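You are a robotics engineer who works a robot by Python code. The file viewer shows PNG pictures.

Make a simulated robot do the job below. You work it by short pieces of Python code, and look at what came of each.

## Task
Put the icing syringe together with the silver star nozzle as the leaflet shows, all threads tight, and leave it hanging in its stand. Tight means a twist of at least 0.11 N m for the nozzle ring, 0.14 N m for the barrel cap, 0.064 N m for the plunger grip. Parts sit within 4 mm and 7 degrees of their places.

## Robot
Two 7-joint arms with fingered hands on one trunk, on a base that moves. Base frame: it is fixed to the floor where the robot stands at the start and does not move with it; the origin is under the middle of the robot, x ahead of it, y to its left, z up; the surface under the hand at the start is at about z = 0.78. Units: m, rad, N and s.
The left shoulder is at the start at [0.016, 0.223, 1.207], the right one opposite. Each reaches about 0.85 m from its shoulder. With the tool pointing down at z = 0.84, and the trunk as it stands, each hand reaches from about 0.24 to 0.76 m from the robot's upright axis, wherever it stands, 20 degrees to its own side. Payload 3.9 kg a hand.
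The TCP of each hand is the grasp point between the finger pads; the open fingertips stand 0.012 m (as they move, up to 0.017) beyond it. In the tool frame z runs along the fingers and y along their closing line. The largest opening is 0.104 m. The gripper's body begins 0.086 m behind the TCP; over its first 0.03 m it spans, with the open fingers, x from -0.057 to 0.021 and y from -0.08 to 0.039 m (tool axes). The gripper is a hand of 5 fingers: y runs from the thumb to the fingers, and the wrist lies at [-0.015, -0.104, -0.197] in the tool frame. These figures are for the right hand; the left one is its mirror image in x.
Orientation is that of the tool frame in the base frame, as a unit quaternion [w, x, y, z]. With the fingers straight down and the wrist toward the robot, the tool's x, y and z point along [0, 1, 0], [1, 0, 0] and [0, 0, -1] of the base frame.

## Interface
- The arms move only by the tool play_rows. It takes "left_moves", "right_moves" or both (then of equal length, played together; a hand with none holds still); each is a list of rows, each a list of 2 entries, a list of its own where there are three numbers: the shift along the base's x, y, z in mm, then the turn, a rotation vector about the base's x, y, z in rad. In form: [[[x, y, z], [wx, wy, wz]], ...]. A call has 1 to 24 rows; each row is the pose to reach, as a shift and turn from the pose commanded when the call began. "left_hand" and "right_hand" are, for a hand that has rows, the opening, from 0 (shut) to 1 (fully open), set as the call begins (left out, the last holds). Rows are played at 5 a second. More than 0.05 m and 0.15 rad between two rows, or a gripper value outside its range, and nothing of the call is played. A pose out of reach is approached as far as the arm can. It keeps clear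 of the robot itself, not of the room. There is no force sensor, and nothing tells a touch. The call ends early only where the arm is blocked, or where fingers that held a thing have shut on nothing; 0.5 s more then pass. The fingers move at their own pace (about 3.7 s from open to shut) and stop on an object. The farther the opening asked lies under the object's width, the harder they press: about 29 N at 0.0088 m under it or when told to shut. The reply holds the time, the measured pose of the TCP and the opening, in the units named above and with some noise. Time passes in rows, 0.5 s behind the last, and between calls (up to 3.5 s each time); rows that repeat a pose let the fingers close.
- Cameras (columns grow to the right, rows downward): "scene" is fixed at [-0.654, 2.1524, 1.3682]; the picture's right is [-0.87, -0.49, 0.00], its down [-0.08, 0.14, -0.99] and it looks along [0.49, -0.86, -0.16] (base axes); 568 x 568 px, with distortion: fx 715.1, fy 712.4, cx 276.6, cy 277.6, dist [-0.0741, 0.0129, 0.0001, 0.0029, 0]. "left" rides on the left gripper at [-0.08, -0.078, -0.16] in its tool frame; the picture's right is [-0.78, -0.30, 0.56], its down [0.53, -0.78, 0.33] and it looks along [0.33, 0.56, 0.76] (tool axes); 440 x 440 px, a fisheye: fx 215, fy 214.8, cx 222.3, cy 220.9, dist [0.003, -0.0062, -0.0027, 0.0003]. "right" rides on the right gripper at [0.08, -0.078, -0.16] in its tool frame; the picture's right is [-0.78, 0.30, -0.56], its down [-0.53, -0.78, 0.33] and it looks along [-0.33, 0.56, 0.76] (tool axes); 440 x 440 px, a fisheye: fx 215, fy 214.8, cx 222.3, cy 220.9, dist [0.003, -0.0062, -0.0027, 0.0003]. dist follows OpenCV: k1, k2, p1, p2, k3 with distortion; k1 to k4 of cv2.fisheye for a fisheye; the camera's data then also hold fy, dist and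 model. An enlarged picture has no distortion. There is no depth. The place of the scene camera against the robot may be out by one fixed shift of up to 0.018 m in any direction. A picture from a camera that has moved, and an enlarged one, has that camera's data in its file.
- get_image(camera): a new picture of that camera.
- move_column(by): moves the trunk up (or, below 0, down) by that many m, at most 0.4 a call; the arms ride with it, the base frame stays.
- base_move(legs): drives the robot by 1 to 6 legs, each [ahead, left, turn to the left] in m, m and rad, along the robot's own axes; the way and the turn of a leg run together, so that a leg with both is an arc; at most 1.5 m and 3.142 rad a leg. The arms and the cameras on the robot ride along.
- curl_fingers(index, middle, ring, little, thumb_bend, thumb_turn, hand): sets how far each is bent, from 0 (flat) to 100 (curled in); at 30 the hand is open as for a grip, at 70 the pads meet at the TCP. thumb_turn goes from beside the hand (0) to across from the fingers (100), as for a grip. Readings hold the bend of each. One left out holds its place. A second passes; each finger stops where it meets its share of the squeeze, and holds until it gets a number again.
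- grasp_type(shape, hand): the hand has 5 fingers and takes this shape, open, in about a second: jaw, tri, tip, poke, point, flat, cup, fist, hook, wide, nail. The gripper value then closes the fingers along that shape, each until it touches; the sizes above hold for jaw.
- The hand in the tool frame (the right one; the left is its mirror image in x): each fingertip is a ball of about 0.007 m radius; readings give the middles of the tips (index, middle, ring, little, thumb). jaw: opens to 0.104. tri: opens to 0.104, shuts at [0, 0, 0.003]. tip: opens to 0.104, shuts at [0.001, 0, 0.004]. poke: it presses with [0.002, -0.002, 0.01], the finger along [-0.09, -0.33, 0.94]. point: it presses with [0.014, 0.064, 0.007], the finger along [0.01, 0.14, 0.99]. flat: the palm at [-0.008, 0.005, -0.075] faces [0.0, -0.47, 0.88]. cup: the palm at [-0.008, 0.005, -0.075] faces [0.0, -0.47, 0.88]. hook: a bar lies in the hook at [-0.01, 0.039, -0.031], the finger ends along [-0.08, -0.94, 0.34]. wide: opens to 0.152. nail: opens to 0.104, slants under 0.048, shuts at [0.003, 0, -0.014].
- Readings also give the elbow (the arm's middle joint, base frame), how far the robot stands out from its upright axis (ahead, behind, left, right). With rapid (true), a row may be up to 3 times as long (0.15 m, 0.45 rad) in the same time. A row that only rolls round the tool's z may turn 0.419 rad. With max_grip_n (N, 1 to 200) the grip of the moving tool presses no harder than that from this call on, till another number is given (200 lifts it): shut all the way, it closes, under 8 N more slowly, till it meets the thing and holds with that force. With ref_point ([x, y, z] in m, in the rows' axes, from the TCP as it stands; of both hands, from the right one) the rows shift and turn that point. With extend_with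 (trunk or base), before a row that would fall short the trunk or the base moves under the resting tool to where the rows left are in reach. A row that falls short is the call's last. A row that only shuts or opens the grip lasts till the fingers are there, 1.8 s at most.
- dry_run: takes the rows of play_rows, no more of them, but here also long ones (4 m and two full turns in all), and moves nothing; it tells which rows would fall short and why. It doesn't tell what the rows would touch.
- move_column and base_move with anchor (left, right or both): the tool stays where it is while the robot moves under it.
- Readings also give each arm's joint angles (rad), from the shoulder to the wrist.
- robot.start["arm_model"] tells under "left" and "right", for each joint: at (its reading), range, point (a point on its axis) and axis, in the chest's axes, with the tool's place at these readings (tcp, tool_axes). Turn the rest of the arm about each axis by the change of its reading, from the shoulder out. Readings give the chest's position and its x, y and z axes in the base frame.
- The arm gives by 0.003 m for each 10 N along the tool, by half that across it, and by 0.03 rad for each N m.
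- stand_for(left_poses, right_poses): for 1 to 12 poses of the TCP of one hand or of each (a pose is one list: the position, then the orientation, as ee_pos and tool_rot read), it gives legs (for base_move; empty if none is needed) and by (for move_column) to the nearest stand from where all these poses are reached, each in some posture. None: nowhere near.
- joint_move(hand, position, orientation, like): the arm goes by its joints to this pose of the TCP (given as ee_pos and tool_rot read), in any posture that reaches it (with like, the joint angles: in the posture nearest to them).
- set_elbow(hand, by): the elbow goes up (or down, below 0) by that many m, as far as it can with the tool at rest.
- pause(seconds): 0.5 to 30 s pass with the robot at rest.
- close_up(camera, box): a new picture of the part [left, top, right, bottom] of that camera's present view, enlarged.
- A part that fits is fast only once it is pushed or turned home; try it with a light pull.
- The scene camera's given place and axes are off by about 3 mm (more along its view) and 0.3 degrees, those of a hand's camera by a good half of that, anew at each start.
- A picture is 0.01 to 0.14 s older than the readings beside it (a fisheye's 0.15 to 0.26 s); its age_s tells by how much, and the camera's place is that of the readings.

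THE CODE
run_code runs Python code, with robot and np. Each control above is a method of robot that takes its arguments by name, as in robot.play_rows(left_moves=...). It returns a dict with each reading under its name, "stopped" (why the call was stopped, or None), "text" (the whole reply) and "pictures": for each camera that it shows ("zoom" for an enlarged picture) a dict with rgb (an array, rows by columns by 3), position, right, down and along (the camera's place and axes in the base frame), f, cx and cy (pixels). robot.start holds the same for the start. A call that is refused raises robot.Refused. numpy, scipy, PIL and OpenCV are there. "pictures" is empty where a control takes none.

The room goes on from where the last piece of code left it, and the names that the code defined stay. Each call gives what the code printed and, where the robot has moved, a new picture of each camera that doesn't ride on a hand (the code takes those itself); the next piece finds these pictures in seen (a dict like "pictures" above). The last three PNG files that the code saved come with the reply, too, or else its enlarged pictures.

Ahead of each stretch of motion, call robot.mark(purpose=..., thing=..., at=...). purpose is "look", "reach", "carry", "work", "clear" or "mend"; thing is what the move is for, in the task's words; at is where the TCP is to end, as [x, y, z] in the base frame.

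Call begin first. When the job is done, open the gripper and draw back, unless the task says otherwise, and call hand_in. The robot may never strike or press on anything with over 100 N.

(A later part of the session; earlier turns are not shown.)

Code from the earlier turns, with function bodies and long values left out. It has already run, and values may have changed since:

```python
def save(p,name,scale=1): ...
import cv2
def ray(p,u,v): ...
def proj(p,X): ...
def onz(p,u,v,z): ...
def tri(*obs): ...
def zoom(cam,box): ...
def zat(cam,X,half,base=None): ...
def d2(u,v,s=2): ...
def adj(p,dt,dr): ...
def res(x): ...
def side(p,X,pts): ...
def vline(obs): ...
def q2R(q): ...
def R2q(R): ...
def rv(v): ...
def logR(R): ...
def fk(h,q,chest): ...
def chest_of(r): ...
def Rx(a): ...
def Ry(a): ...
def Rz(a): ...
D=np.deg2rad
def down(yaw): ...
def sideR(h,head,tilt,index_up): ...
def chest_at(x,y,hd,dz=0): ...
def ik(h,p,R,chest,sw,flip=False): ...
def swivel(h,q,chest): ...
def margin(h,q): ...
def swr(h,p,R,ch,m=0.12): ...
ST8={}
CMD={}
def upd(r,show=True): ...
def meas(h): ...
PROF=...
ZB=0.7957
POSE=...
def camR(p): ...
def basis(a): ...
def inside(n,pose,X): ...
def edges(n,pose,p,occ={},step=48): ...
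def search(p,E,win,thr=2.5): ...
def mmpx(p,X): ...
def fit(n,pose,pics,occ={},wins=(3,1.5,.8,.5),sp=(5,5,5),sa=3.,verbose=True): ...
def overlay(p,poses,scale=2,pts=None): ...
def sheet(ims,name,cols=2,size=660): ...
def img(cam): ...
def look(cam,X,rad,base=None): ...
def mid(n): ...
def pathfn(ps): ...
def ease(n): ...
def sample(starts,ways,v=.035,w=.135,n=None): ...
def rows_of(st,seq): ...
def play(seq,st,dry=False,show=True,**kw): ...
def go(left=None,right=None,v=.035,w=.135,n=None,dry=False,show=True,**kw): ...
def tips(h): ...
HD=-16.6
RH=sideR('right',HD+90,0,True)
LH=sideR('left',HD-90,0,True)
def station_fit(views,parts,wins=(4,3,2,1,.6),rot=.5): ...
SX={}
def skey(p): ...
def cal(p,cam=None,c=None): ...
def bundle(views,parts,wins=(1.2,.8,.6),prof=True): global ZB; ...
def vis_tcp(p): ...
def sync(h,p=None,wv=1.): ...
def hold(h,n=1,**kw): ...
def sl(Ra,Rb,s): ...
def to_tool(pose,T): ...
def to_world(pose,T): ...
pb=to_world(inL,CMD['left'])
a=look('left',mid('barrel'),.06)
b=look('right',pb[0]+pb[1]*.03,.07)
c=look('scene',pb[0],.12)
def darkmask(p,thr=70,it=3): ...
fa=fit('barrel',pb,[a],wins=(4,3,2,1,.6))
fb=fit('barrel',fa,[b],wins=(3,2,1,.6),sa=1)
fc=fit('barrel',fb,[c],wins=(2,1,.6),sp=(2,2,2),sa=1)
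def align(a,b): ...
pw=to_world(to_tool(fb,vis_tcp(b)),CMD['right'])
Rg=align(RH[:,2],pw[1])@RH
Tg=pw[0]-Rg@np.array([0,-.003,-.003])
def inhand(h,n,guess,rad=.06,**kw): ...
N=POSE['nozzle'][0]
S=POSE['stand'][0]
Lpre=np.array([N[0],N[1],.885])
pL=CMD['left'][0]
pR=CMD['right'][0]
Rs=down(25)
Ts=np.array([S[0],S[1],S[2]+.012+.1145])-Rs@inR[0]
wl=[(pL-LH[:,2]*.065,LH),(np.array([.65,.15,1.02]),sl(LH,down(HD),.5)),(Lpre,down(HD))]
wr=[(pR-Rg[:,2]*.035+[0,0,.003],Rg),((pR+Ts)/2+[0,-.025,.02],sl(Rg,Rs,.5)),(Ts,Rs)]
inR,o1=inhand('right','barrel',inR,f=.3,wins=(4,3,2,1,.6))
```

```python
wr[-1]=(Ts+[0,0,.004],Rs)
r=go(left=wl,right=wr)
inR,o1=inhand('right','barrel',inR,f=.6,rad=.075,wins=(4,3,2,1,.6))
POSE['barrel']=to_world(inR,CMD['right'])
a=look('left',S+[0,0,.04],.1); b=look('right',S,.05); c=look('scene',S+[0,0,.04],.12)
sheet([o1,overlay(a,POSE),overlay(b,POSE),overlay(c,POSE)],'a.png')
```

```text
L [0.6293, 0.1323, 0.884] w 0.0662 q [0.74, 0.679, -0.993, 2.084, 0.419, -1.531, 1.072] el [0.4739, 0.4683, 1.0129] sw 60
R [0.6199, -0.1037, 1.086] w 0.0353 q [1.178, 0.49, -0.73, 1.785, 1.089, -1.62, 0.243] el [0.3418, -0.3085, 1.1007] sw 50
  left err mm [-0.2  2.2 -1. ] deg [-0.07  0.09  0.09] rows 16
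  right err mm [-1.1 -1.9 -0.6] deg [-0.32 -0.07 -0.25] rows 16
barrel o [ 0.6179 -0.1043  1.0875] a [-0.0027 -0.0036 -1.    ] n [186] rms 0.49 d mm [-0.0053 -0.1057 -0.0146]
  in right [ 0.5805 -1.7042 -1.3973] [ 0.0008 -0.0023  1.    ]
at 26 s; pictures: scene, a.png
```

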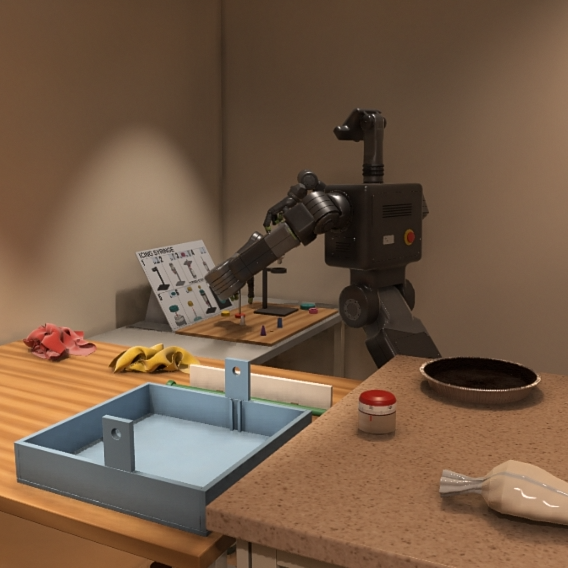

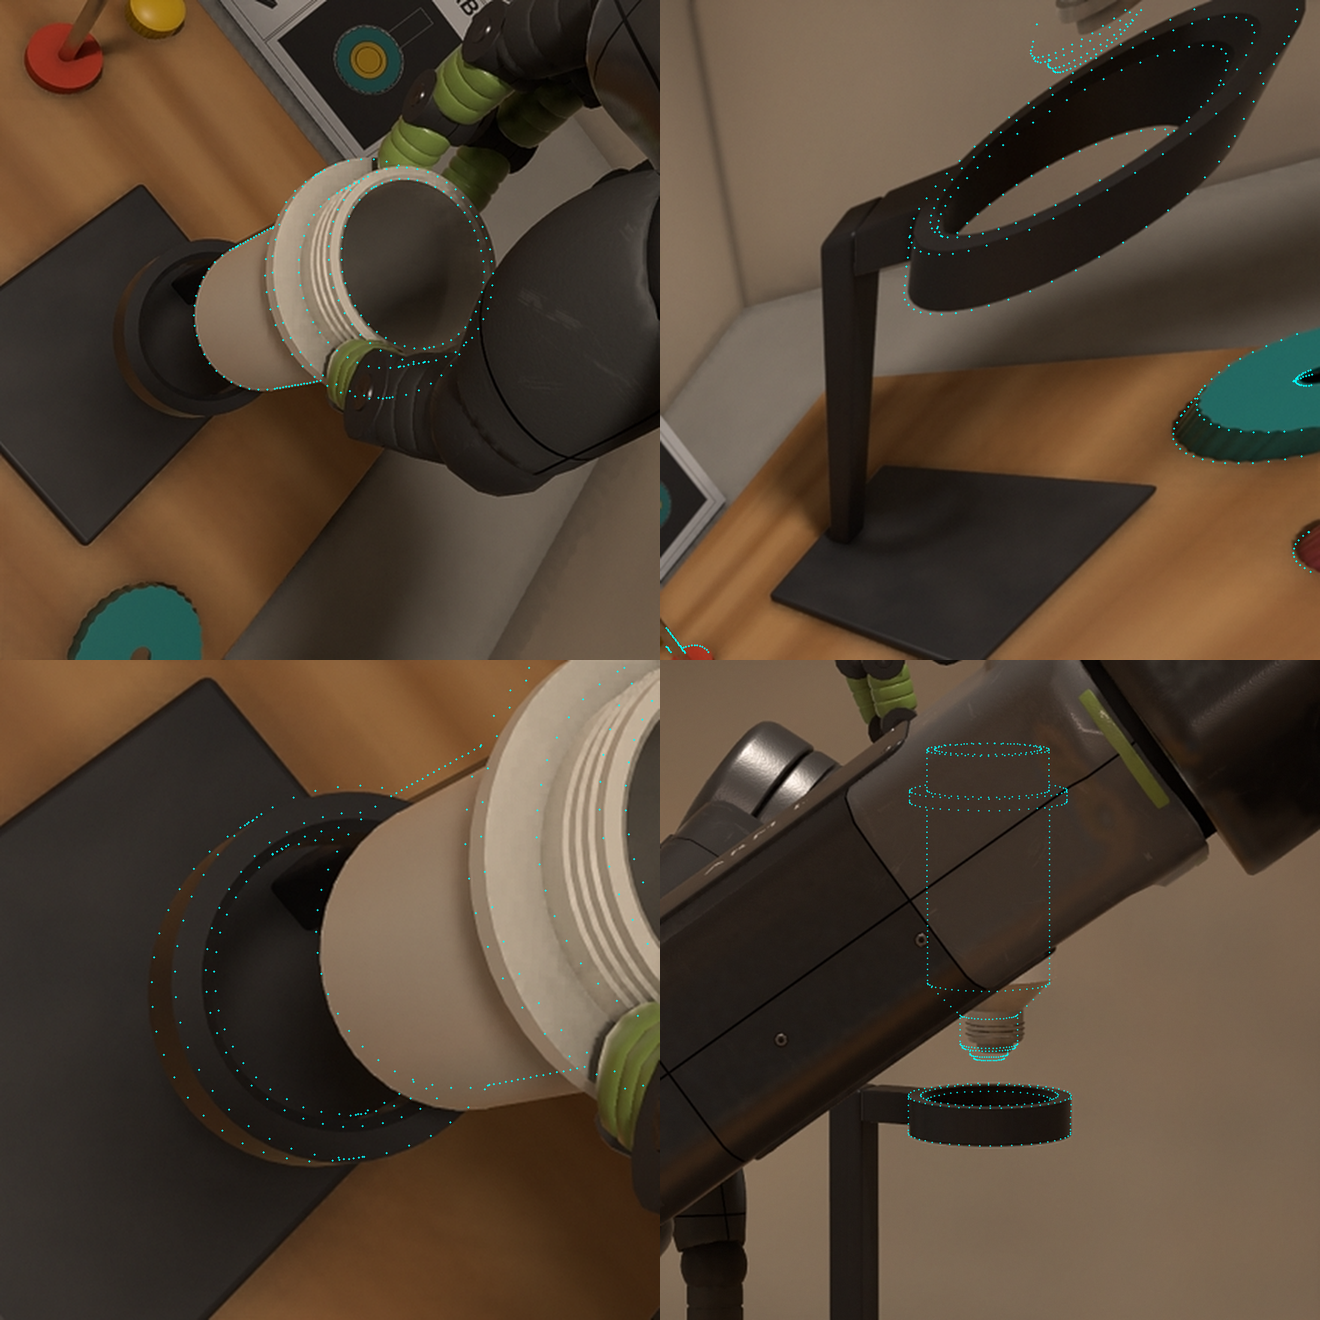

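```python
SYN=[]
def locate(h,parts,do=True,wins=(4,3,2,1,.6)):
    p0=img(h); vs=[]
    for n in parts:
        rad=max(max(r for r,x in PROF[n]),np.ptp([x for r,x in PROF[n]])/2)/1e3+.012
        vs.append(look(h,mid(n),rad,p0))
    SX[skey(p0)]=station_fit(vs,parts,wins=wins,rot=.8)/1e3
    T=vis_tcp(p0); print('  true-cmd mm',((T[0]-CMD[h][0])*1e3).round(1),'deg',np.rad2deg(logR(T[1]@CMD[h][1].T)).round(2),'true-reading',((T[0]-meas(h)[0])*1e3).round(1))
    SYN.append((h,T,CMD[h],meas(h)))
    if do: CMD[h]=(T[0],CMD[h][1])
    return T,vs
TR,v1=locate('right',['stand','plunger','grip','cap','ring'])
TL,v2=locate('left',['nozzle','plunger','grip'])
POSE['barrel']=to_world(inR,TR); print(POSE['barrel'],POSE['barrel'][0]+POSE['barrel'][1]*.0864,S)
sheet([overlay(v1[0],POSE),overlay(c,POSE),overlay(v2[0],POSE),overlay(a,POSE)],'a.png')
```

```text
right [ 0.5167 -0.0628  1.2467] world dt [0.7951 0.4641 0.7908] dr [ 0.3414  0.0574 -1.9483] rms 0.4952156372160046
  true-cmd mm [-0.6 -2.   0.3] deg [-0.17  0.02 -0.25] true-reading [ 0.5 -0.1  0.8]
left [0.5323 0.077  1.0439] world dt [ 0.4342  0.8049 -0.2901] dr [-0.4887 -0.1381  0.4687] rms 0.5087800422333133
  true-cmd mm [ 1.5  1.9 -1.8] deg [-0.04  0.19  0.12] true-reading [ 1.7 -0.3 -0.8]
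(array([ 0.6186, -0.104 ,  1.0882]), array([-0.0028, -0.0032, -1.    ])) [ 0.6184 -0.1043  1.0018] [ 0.6185 -0.1017  0.9597]
at 26 s; pictures: a.png
```

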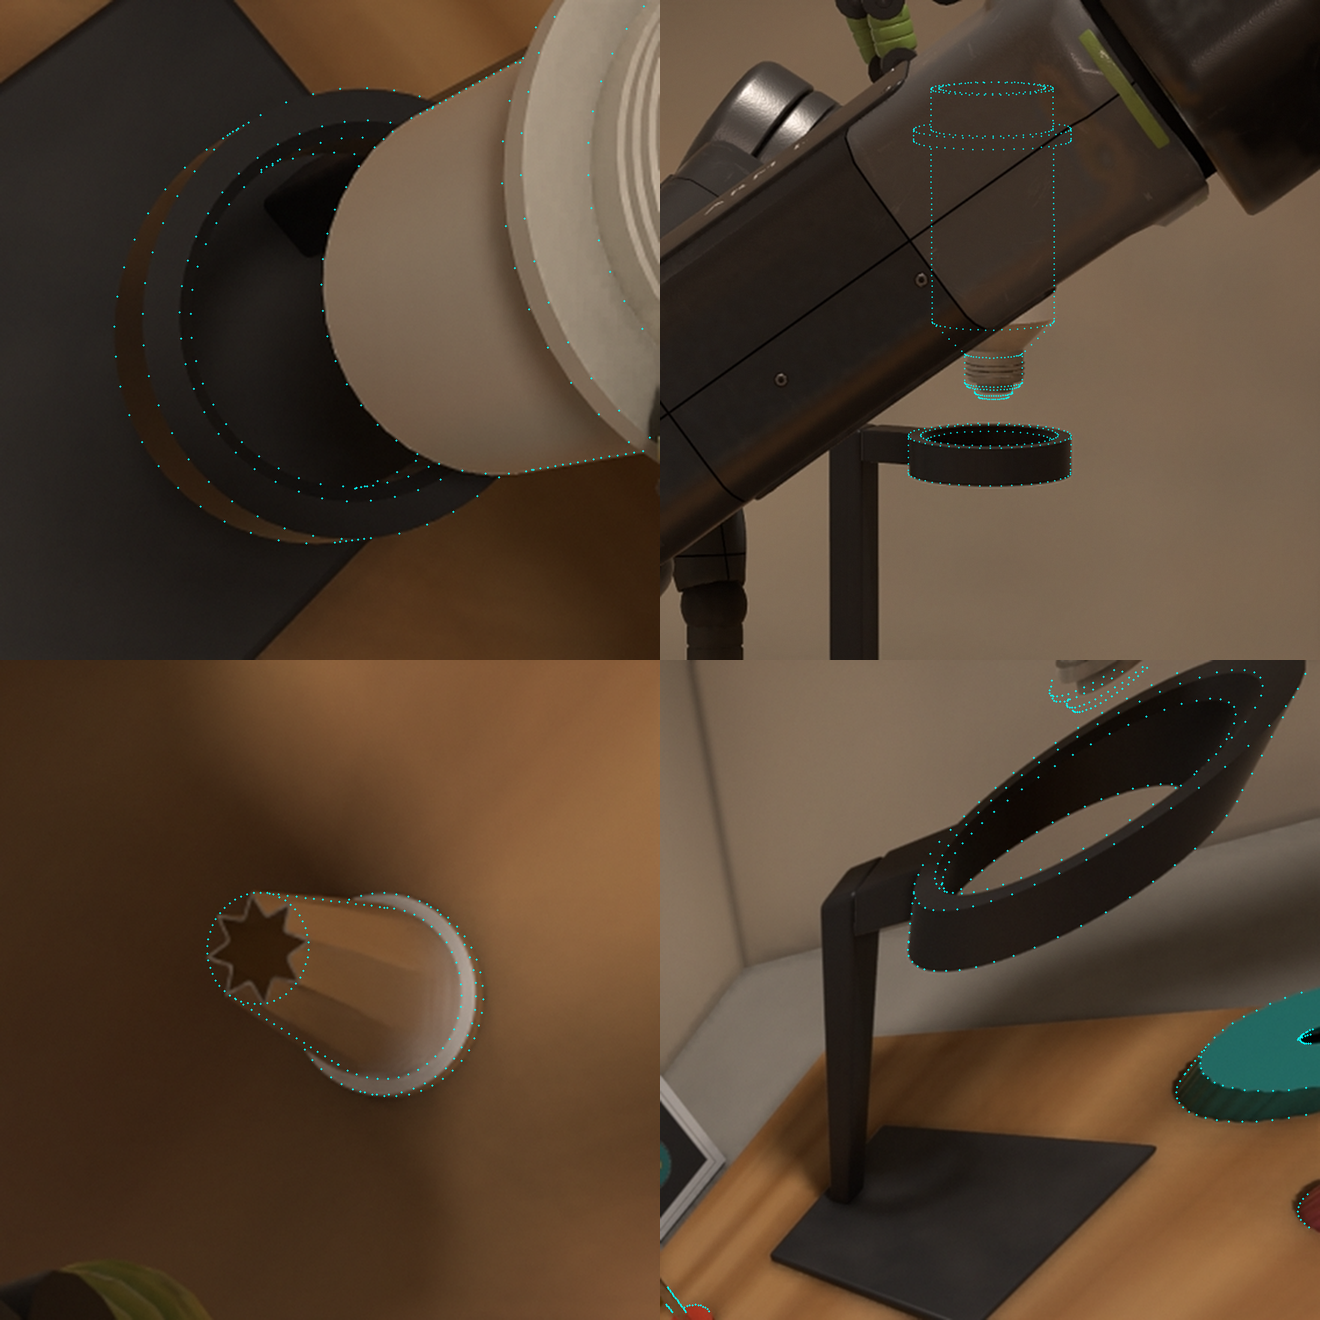

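```python
Rs2=align(POSE['barrel'][1],[0,0,-1])@CMD['right'][1]
Te=S+[0,0,.01935+.0004]-Rs@inR[0]
Gn=np.array([N[0],N[1],ZB+.028])
robot.mark(purpose='carry',thing='barrel',at=Te.tolist())
r=go(right=[(Te+[0,0,.085],Rs2),(Te,Rs2)],left=[(Gn,down(HD))],v=.013,left_hand=.27)
inR2,o1=inhand('right','barrel',inR,f=.2,rad=.06,occ={'stand':POSE['stand']})
TR,v1=locate('right',['plunger','grip','cap','ring'],do=False)
TL,v2=locate('left',['nozzle','plunger','grip'],do=False)
POSE['barrel']=to_world(inR2,TR); print(POSE['barrel'], to_tool(POSE['nozzle'],TL),ST8['left_fingertips'])
c=look('scene',S+[0,0,-.06],.12)
sheet([o1,overlay(c,POSE),overlay(look('left',mid('nozzle'),.04),POSE),overlay(look('scene',mid('nozzle'),.06),POSE)],'a.png')
```

```text
L [0.6287, 0.1293, 0.8224] w 0.0294 q [0.66, 0.665, -1.061, 1.981, 0.307, -1.386, 1.103] el [0.4566, 0.4663, 0.9957] sw 61
R [0.621, -0.1012, 0.9787] w 0.0343 q [0.955, 0.531, -0.792, 1.812, 0.953, -1.414, 0.19] el [0.3037, -0.311, 1.0451] sw 52
  left err mm [-0.8 -0.8  0.5] deg [-0.07  0.09  0.09] rows 12
  right err mm [0.7 0.3 0.6] deg [-0.11 -0.16  0.16] rows 12
barrel o [ 0.6196 -0.1018  0.9816] a [-0.0032 -0.0025 -1.    ] n [149] rms 0.48 d mm [-0.1899  0.0737 -0.2591]
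  in right [ 0.7284 -1.8459 -1.1391] [ 0.0004 -0.0086  1.    ]
right [ 0.5175 -0.0616  1.1407] world dt [-0.389   0.8978 -1.0829] dr [-0.0991 -0.1527 -0.3793] rms 0.5254374962045165
  true-cmd mm [0.9 0.7 1.3] deg [-0.14 -0.12  0.18] true-reading [0.2 0.4 0.7]
left [0.5314 0.0752 0.9821] world dt [-0.1283 -0.2539  1.3643] dr [-0.3171  0.0173  0.144 ] rms 0.5522614892855262
  true-cmd mm [-0.2 -0.9  1.1] deg [-0.06  0.24  0.2 ] true-reading [ 0.6 -0.1  0.6]
(array([ 0.6192, -0.1009,  0.9805]), array([-0.003 , -0.0026, -1.    ])) (array([0.001 , 0.    , 0.0291]), array([-0.0021, -0.0037, -1.    ])) [[-0.0079, 0.0205, 0.0039], [0.0091, 0.0208, 0.0032], [0.0252, -0.0071, -0.0549], [0.0361, -0.0078, -0.0617], [0.0002, -0.0216, 0.002]]
at 29 s; pictures: scene, a.png
```

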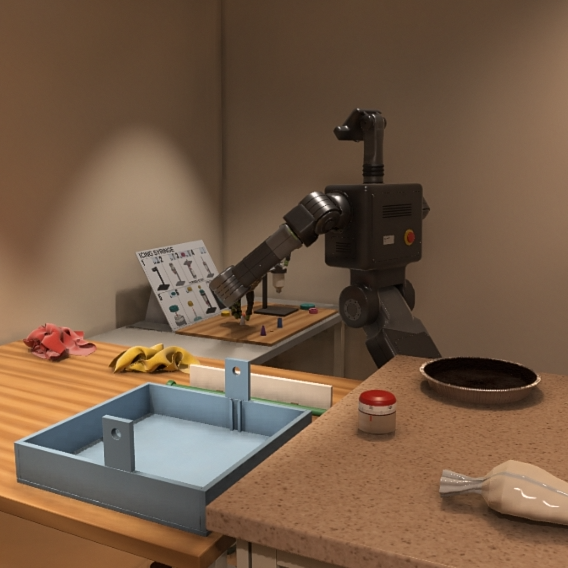

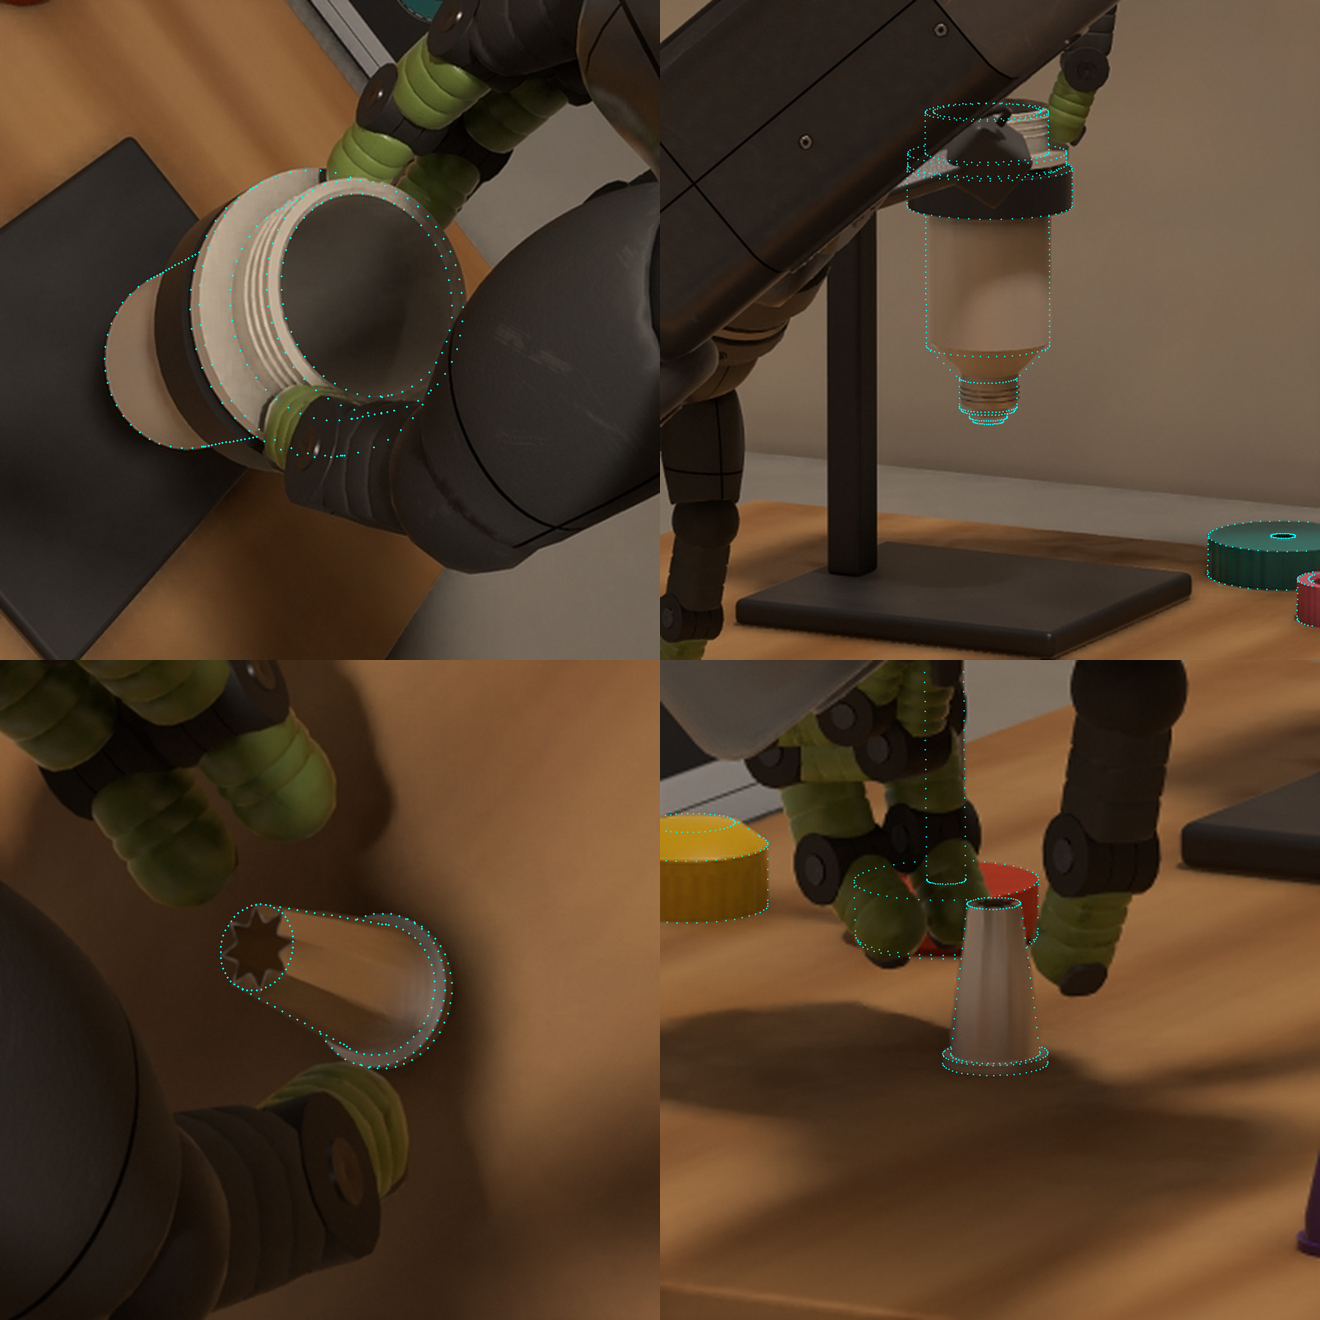

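```python
CMD['left']=(TL[0],CMD['left'][1]); CMD['right']=(TR[0],CMD['right'][1])
robot.mark(purpose='reach',thing='silver star nozzle',at=Gn.tolist())
r=go(right=[(Te-[0,0,.0003],Rs2)],left=[(Gn,down(HD))],n=1,left_hand=0.,right_hand=.62,max_grip_n=5)
print(r['t'],r['left_fingertips'],r['left_bend'])
a=look('left',mid('nozzle'),.04); c=look('scene',mid('nozzle'),.06); c2=look('scene',S+[0,0,-.05],.09); b=look('right',S,.06)
POSE['barrel']=(S+[0,0,.01935],np.array([0,0,-1.]))
sheet([overlay(b,POSE),overlay(c2,POSE),a,overlay(c,POSE)],'a.png')
```

```text
L [0.6285, 0.1297, 0.8208] w 0.0164 q [0.656, 0.667, -1.061, 1.981, 0.304, -1.382, 1.103] el [0.4572, 0.466, 0.9974] sw 61
R [0.6183, -0.1002, 0.9773] w 0.04 q [0.949, 0.534, -0.792, 1.817, 0.951, -1.41, 0.19] el [0.3012, -0.3089, 1.0445] sw 52
  left err mm [-1.  -0.4 -1.1] deg [-0.07  0.09  0.09] rows 1
  right err mm [-2.   1.3 -0.5] deg [-0.11 -0.16  0.16] rows 1
29.9 [[-0.0079, 0.0161, 0.0031], [0.0094, 0.012, 0.0036], [0.0252, -0.0071, -0.0549], [0.0361, -0.0078, -0.0617], [0.0002, -0.0145, 0.0031]] [63.0, 66.0, 95.0, 96.0, 64.0, 100.0]
at 30 s; pictures: scene, a.png
```

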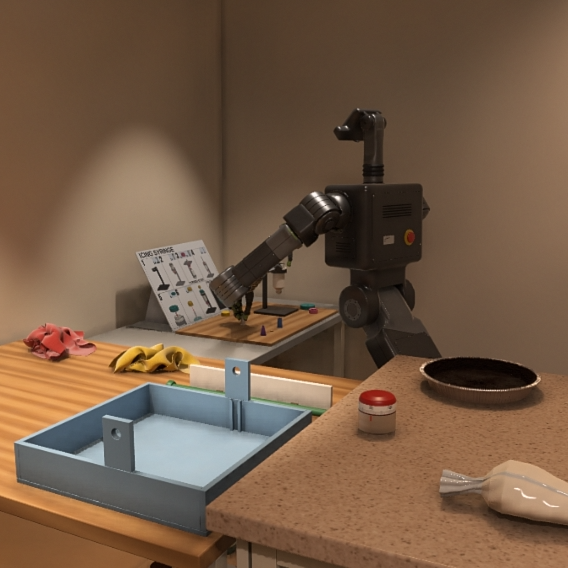

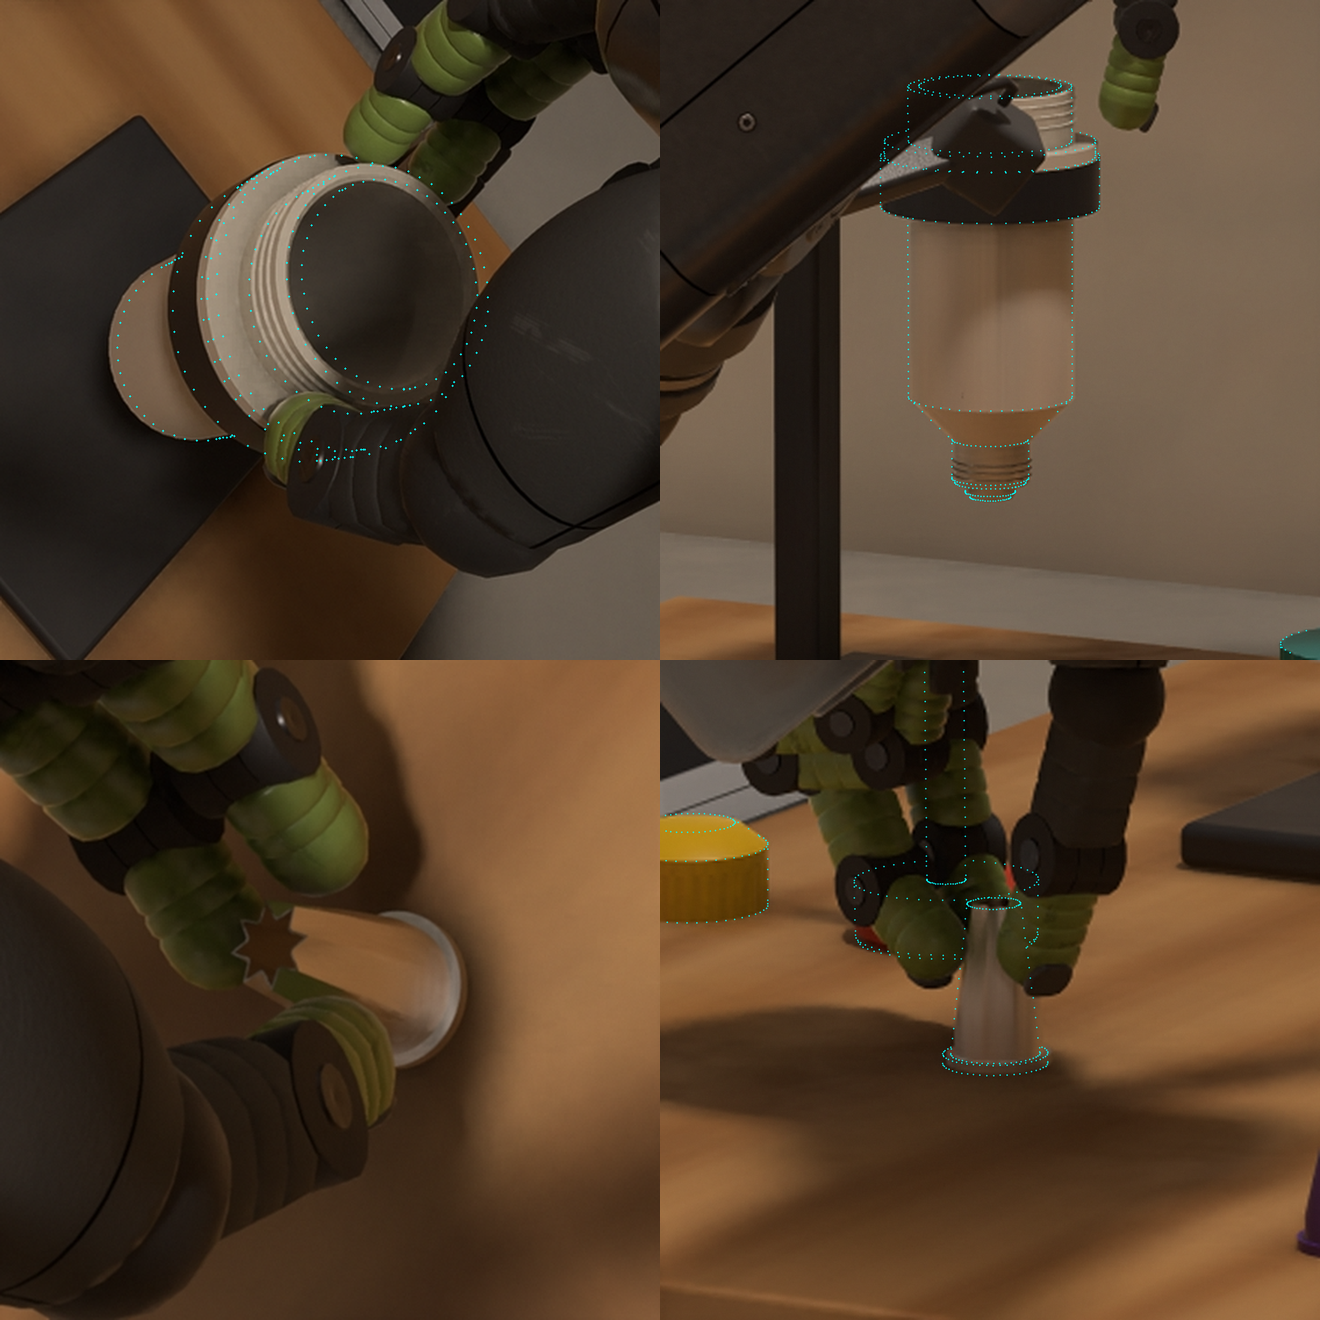

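```python
a=look('left',mid('nozzle'),.04); c=look('scene',mid('nozzle'),.06); c2=look('scene',S+[0,0,-.05],.09); b=look('right',S,.06)
sheet([overlay(b,POSE),overlay(c2,POSE),a,overlay(c,POSE)],'a.png')
print(robot.dry_run(left_moves=[[[0,0,0],[0,0,0]]],right_moves=[[[0,0,0],[0,0,0]]])['text'])
```

```text
every row is in reach
left fingertips at the last pose, as now bent (base frame): [[0.638, 0.119, 0.816], [0.639, 0.136, 0.816], [0.629, 0.156, 0.875], [0.631, 0.167, 0.882], [0.617, 0.133, 0.818]]
right fingertips at the last pose, as now bent (base frame): [[0.647, -0.078, 0.972], [0.655, -0.093, 0.972], [0.623, -0.127, 1.038], [0.627, -0.138, 1.044], [0.582, -0.118, 0.973]]
at 30 s; pictures: scene, a.png
```

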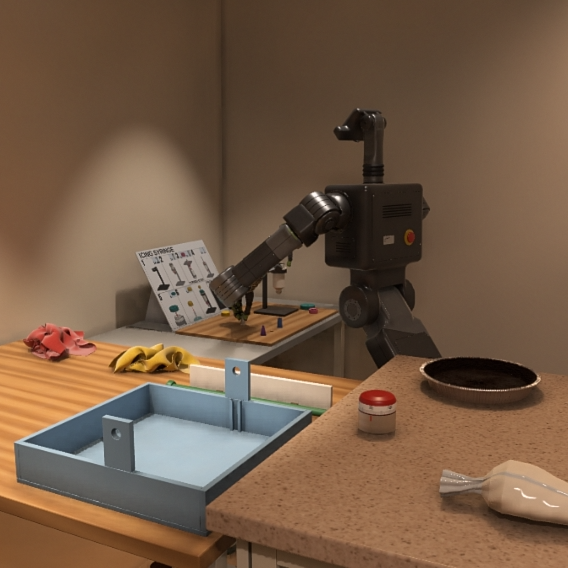

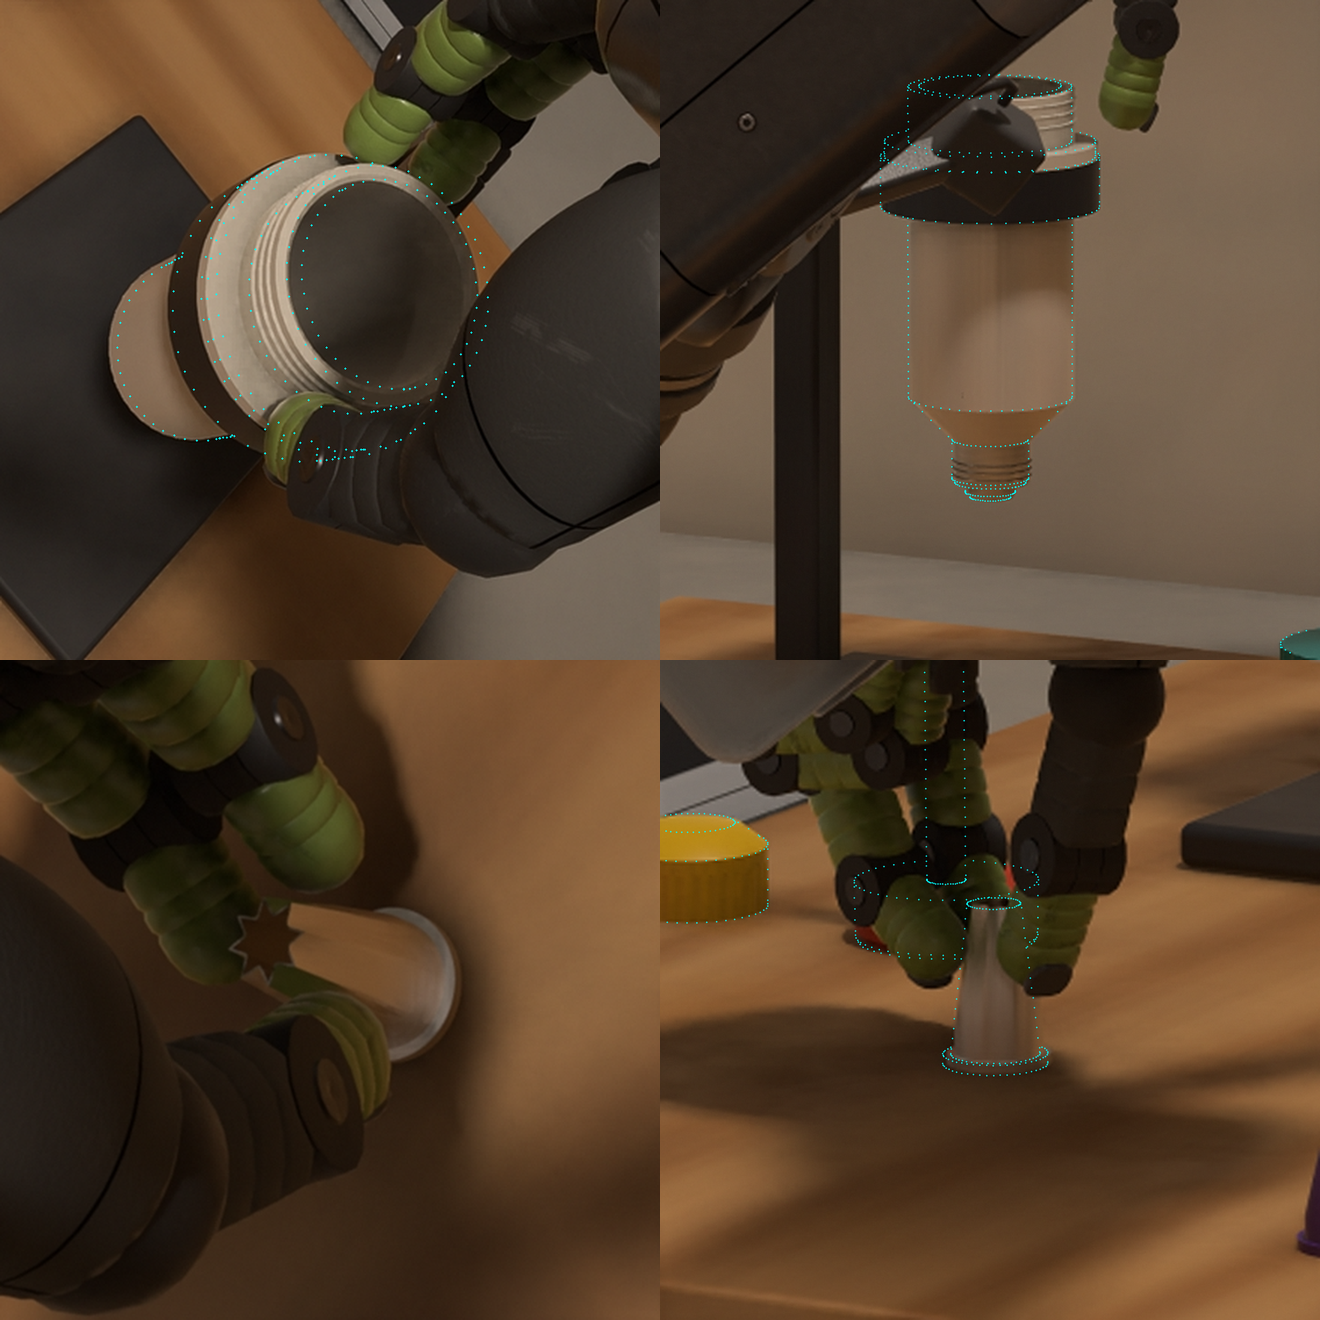

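```python
a=look('left',mid('nozzle'),.04); c=look('scene',mid('nozzle'),.06); c2=look('scene',S+[0,0,-.05],.09); b=look('right',S,.06)
sheet([overlay(b,POSE),overlay(c2,POSE),a,overlay(c,POSE)],'a.png',size=500); print(a['age_s'],c['age_s'])
```

```text
0.152 0.04
at 30 s; pictures: a.png
```

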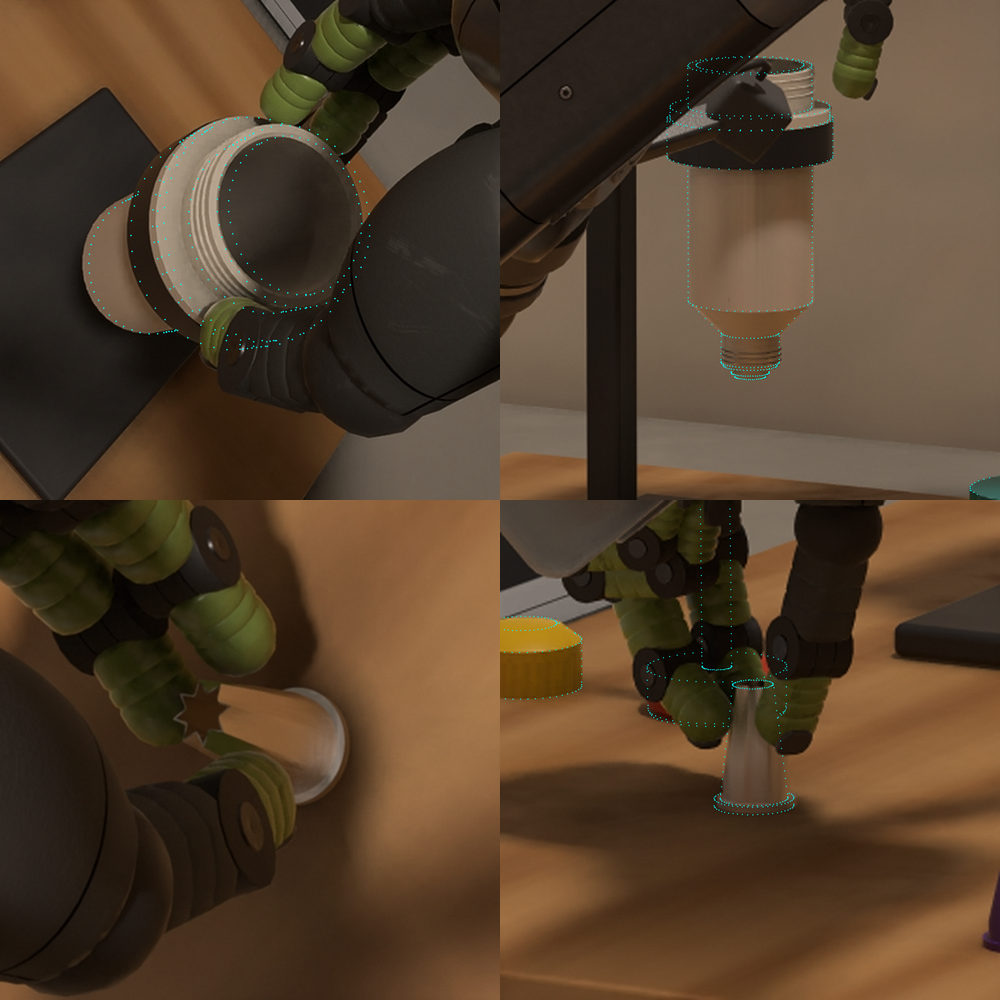

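```python
r=hold('left',1); print(r['right_grip_width'])
inN,o1=inhand('left','nozzle',(np.array([0,0,.028]),np.array([0,0,-1.])),rad=.035,wins=(2,1,.6,.4))
sheet([o1,overlay(look('scene',mid('nozzle'),.06),POSE)],'a.png')
```

```text
left t 31.0 w 0.0046 [65.0, 70.0, 98.0, 99.0, 68.0, 100.0] [[-0.0074, 0.0119, 0.0031], [0.0081, 0.0042, 0.0044], [0.0249, -0.0073, -0.0598], [0.0354, -0.0086, -0.0659], [0.0008, -0.0097, 0.0034]] [0.6286, 0.1296, 0.8211]
0.0648
nozzle o [0.6292 0.1276 0.7925] a [-0.004   0.0298  0.9995] n [105] rms 0.53 d mm [ 0.321  -1.1573 -0.6135]
  in left [-1.0174  0.6378 28.614 ] [ 0.0253 -0.0149 -0.9996]
at 31 s; pictures: scene, a.png
```

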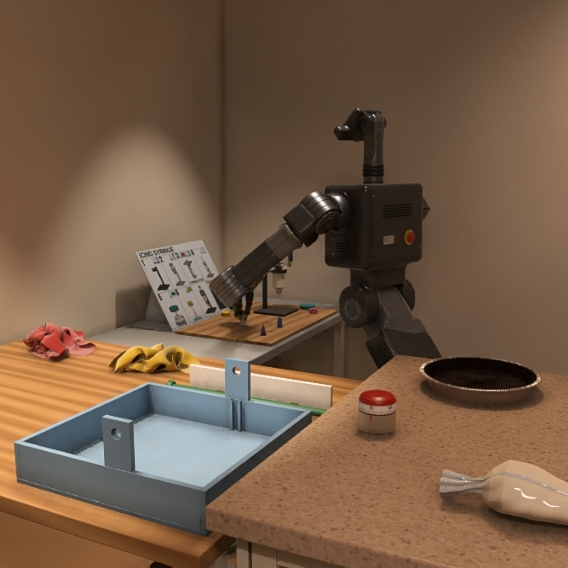

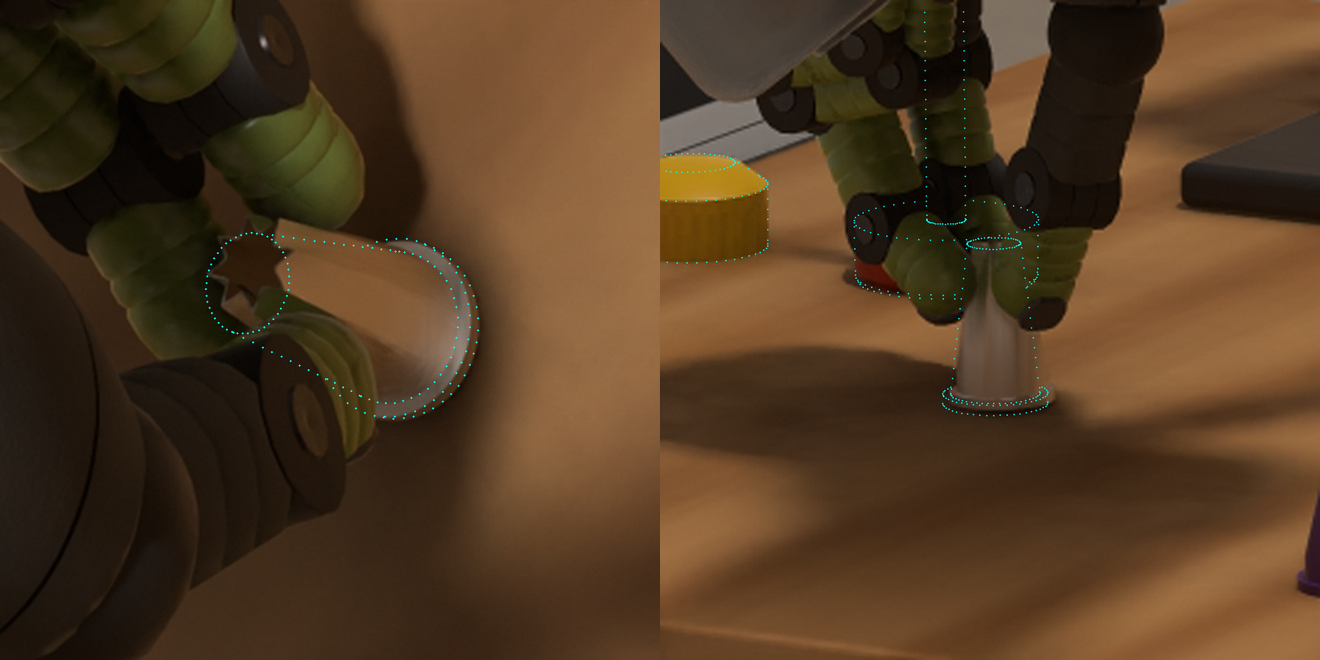

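```python
def spheres(h,ft=None):
    ft=np.array(ST8[h+'_fingertips'] if ft is None else ft,float); m=np.array([1. if h=='right' else -1,1,1]); ft=ft*m
    L=[((-.015,-.104,-.197),.05,'wrist'),((-.015,-.068,-.149),.04,'flange'),((-.015,-.05,-.125),.036,'flange2'),((-.031,-.029,-.099),.027,'palm'),((-.005,-.029,-.099),.027,'palm'),((.083,-.085,-.17),.026,'cam'),((.05,-.075,-.16),.014,'bracket'),((.003,-.033,-.08),.02,'thenar')]
    L+=[((x,0,-.09),.019,'palm2') for x in(-.039,-.017,.004)]+[((x,.028,-.072),.015,'knuckle') for x in(-.043,-.025,-.008,.009)]
    for i,x in enumerate((.012,-.009,-.028,-.046)):
        mcp=np.array([x,.035-(.008 if i==3 else 0),-.066-(.005 if i==3 else 0)]); t=ft[i]; l1,l2=(.043,.036) if i<3 else (.035,.031)
        d=t-mcp; n=np.linalg.norm(d); u=d/n; n=min(n,l1+l2-1e-5); a_=(l1*l1-l2*l2+n*n)/(2*n); w=np.array([0,u[2],-u[1]]); pip=mcp+u*a_+w*np.sqrt(max(l1*l1-a_*a_,0))
        L+=[(mcp+(pip-mcp)*s,.0095,'prox%d'%i) for s in(.35,.7,1)]+[((pip+t)/2+w*.003,.0085,'mid%d'%i),(t,.0075,'tip%d'%i)]
    t=ft[4]; b=np.array([.003,-.033,-.08]); ip=t+(b-t)*.25+[0,-.004,0]
    L+=[(t,.008,'tip4'),(ip,.0105,'thumbip'),(t+(b-t)*.48+[0,-.005,0],.012,'thumbp'),(t+(b-t)*.72+[0,-.004,0],.017,'thumbm')]
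    return np.array([l[0] for l in L])*m,np.array([l[1] for l in L]),[l[2] for l in L]
def dbox(X,c,hs,yaw=0):
    q=np.abs((X-c)@Rz(D(yaw)))-hs; return np.linalg.norm(np.maximum(q,0),axis=1)+np.minimum(q.max(1),0)
def dcyl(X,xy,r,z0,z1):
    q=np.stack([np.linalg.norm(X[:,:2]-np.array(xy)[:2],axis=1)-r,np.abs(X[:,2]-(z0+z1)/2)-(z1-z0)/2],1); return np.linalg.norm(np.maximum(q,0),axis=1)+np.minimum(q.max(1),0)
OB={'board':lambda X:dbox(X,[.612,.026,ZB-.02],[.177,.278,.02],2.7),'table':lambda X:dbox(X,[.708,.137,.765],[.29,.52,.018],2.7),
'wall':lambda X:X[:,1]-(-.390-.052*(1.05-X[:,0])),'leaflet':lambda X:np.hypot(np.maximum(((.8165-.047*(X[:,1]+.113))-X[:,0])*.874+(X[:,2]-.79)*.485,0),np.maximum(np.abs(X[:,1]-.105)-.22,0)),
'sbase':lambda X:dbox(X,[.627,-.101,.8],[.061,.057,.006],3.3),'post':lambda X:dbox(X,[.676,-.0985,.88],[.008,.009,.08],3.3),'sarm':lambda X:dbox(X,[.66,-.0995,.953],[.016,.009,.007],3.3),
'sring':lambda X:dcyl(X,S,.03,.9457,.964),'barrel':lambda X:dcyl(X,S,.0225,.889,.979),'neck':lambda X:dcyl(X,S,.011,.8645,.89),
'plunger':lambda X:np.minimum(dcyl(X,[.6974,.0408],.004,.79,.918),dcyl(X,[.6974,.0408],.019,.79,.8065)),'cap':lambda X:dcyl(X,[.5564,-.2164],.0285,.79,.809),'ring':lambda X:dcyl(X,[.5018,-.1569],.0165,.79,.809),
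'blue':lambda X:dcyl(X,[.4995,.102],.011,.79,.827),'purple':lambda X:dcyl(X,[.4935,.221],.011,.79,.827),'grip':lambda X:dcyl(X,[.7595,.0419],.016,.79,.813)}
def check(left=None,right=None,skip=(),ft={},start={},top=7,sw={}):
    ways={h:[(np.array(p,float),R) for p,R in x] for h,x in(('left',left),('right',right)) if x is not None}; st={h:start.get(h,CMD[h]) for h in('left','right')}
    seq=sample(st,ways,.008,.04); n=len(next(iter(seq.values()))); best={}; ch=chest_of(ST8)
    sp={h:spheres(h,ft.get(h)) for h in('left','right')}; sws={h:sw.get(h,swivel(h,ST8[h+'_joint angles'],None)) for h in sp}
    for i in range(n):
        W={}
        for h in sp:
            p,R=seq[h][i] if h in seq else st[h]; C,r,nm=sp[h]; X=C@R.T+p; o=ik(h,p,R,ch,sws[h])
            if o is not None: X=np.r_[X,[X[0]+(o[1]-X[0])*s for s in(.2,.4,.6,.8,1)]]; r=np.r_[r,[.047,.047,.05,.055,.075]]; nm=nm+['forearm']*4+['elbow']
            W[h]=(X,r,nm)
            if h in seq:
                for k,f in OB.items():
                    if k in skip: continue
                    d=f(X)-r; j=d.argmin()
                    if d[j]<best.get((h,k),(9,))[0]: best[(h,k)]=(d[j],nm[j],(i+1)/n)
        d=np.linalg.norm(W['left'][0][:,None]-W['right'][0][None],axis=2)-W['left'][1][:,None]-W['right'][1][None]; j=np.unravel_index(d.argmin(),d.shape)
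        if d[j]<best.get(('both',''),(9,))[0]: best[('both','')]=(d[j],W['left'][2][j[0]]+'/'+W['right'][2][j[1]],(i+1)/n)
    print('; '.join('%s %s %.0f (%s @%.2f)'%(k[0][0].upper(),k[1],v[0]*1e3,v[1],v[2]) for k,v in sorted(best.items(),key=lambda kv:kv[1][0])[:top]))
H2=np.array([.565,.055,1.0])
LH2=LH@Rz(D(-10)); RH2=RH@Rz(D(-30))
print('wrist z',(LH2@[.015,-.104,-.197])[2],(RH2@[-.015,-.104,-.197])[2])
RH2=RH@Rz(D(30)); LH2=LH@Rz(D(10)); print('wrist z',(LH2@[.015,-.104,-.197])[2],(RH2@[-.015,-.104,-.197])[2])
pL=CMD['left'][0]; pR=CMD['right'][0]
robot.mark(purpose='carry',thing='silver star nozzle',at=(H2-LH2[:,2]*.0286).tolist())
r=go(left=[(pL+[0,0,.016],CMD['left'][1])],right=[(pR+[0,0,.04],CMD['right'][1])],n=3)
print(r['left_fingertips'])
inN,o1=inhand('left','nozzle',inN,rad=.035,wins=(2,1,.6,.4))
sheet([o1,look('scene',mid('nozzle')+[0,0,.015],.06)],'a.png')
wl=[(np.array([.61,.125,.93]),sl(down(HD),LH2,.35)),(H2-LH2[:,2]*.0286,LH2)]
wr=[(np.array([.575,-.045,1.035]),sl(Rs2,RH2,.45)),(H2-RH2[:,2]*.03,RH2)]
check(wl,wr); go(wl,wr,dry=True)
```

```text
wrist z 0.0032872941821776333 -0.06499038105676658
wrist z -0.032831526772543876 0.03900961894323341
L [0.6293, 0.1298, 0.8361] w 0.0046 q [0.675, 0.67, -1.045, 2.011, 0.332, -1.421, 1.094] el [0.46, 0.4659, 1.0016] sw 61
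R [0.6186, -0.101, 1.0173] w 0.0648 q [1.028, 0.52, -0.766, 1.819, 1.002, -1.489, 0.209] el [0.3155, -0.3126, 1.0625] sw 51
  left err mm [-0.2 -0.3 -1.8] deg [-0.14  0.18  0.09] rows 3
  right err mm [-1.7  0.5 -0.5] deg [-0.11 -0.16  0.16] rows 3
[[-0.0074, 0.0119, 0.0031], [0.0081, 0.0042, 0.0044], [0.0249, -0.0055, -0.0606], [0.0353, -0.0069, -0.0673], [0.0008, -0.0097, 0.0034]]
nozzle o [0.6276 0.1288 0.8086] a [ 0.0405 -0.0275  0.9988] n [121] rms 0.53 d mm [-1.2443  0.2735  0.7642]
  in left [-1.1103 -0.6364 27.8558] [-0.0183  0.0422 -0.9989]
R barrel 23 (knuckle @0.75); R wall 24 (elbow @0.47); R sring 26 (knuckle @0.80); L board 35 (tip1 @0.02); B  45 (tip1/tip1 @1.00); L table 46 (tip1 @0.02); R sarm 47 (tip1 @0.02)
16 rows: every row is in reach
left fingertips at the last pose, as now bent (base frame): [[0.581, 0.075, 1.009], [0.577, 0.077, 0.991], [0.588, 0.141, 0.973], [0.591, 0.147, 0.962], [0.562, 0.082, 0.997]]
right fingertips at the last pose, as now bent (base frame): [[0.592, 0.019, 0.987], [0.585, 0.022, 0.971], [0.521, -0.021, 0.98], [0.513, -0.026, 0.971], [0.522, 0.039, 1.019]]
at 32 s; pictures: scene, a.png
```

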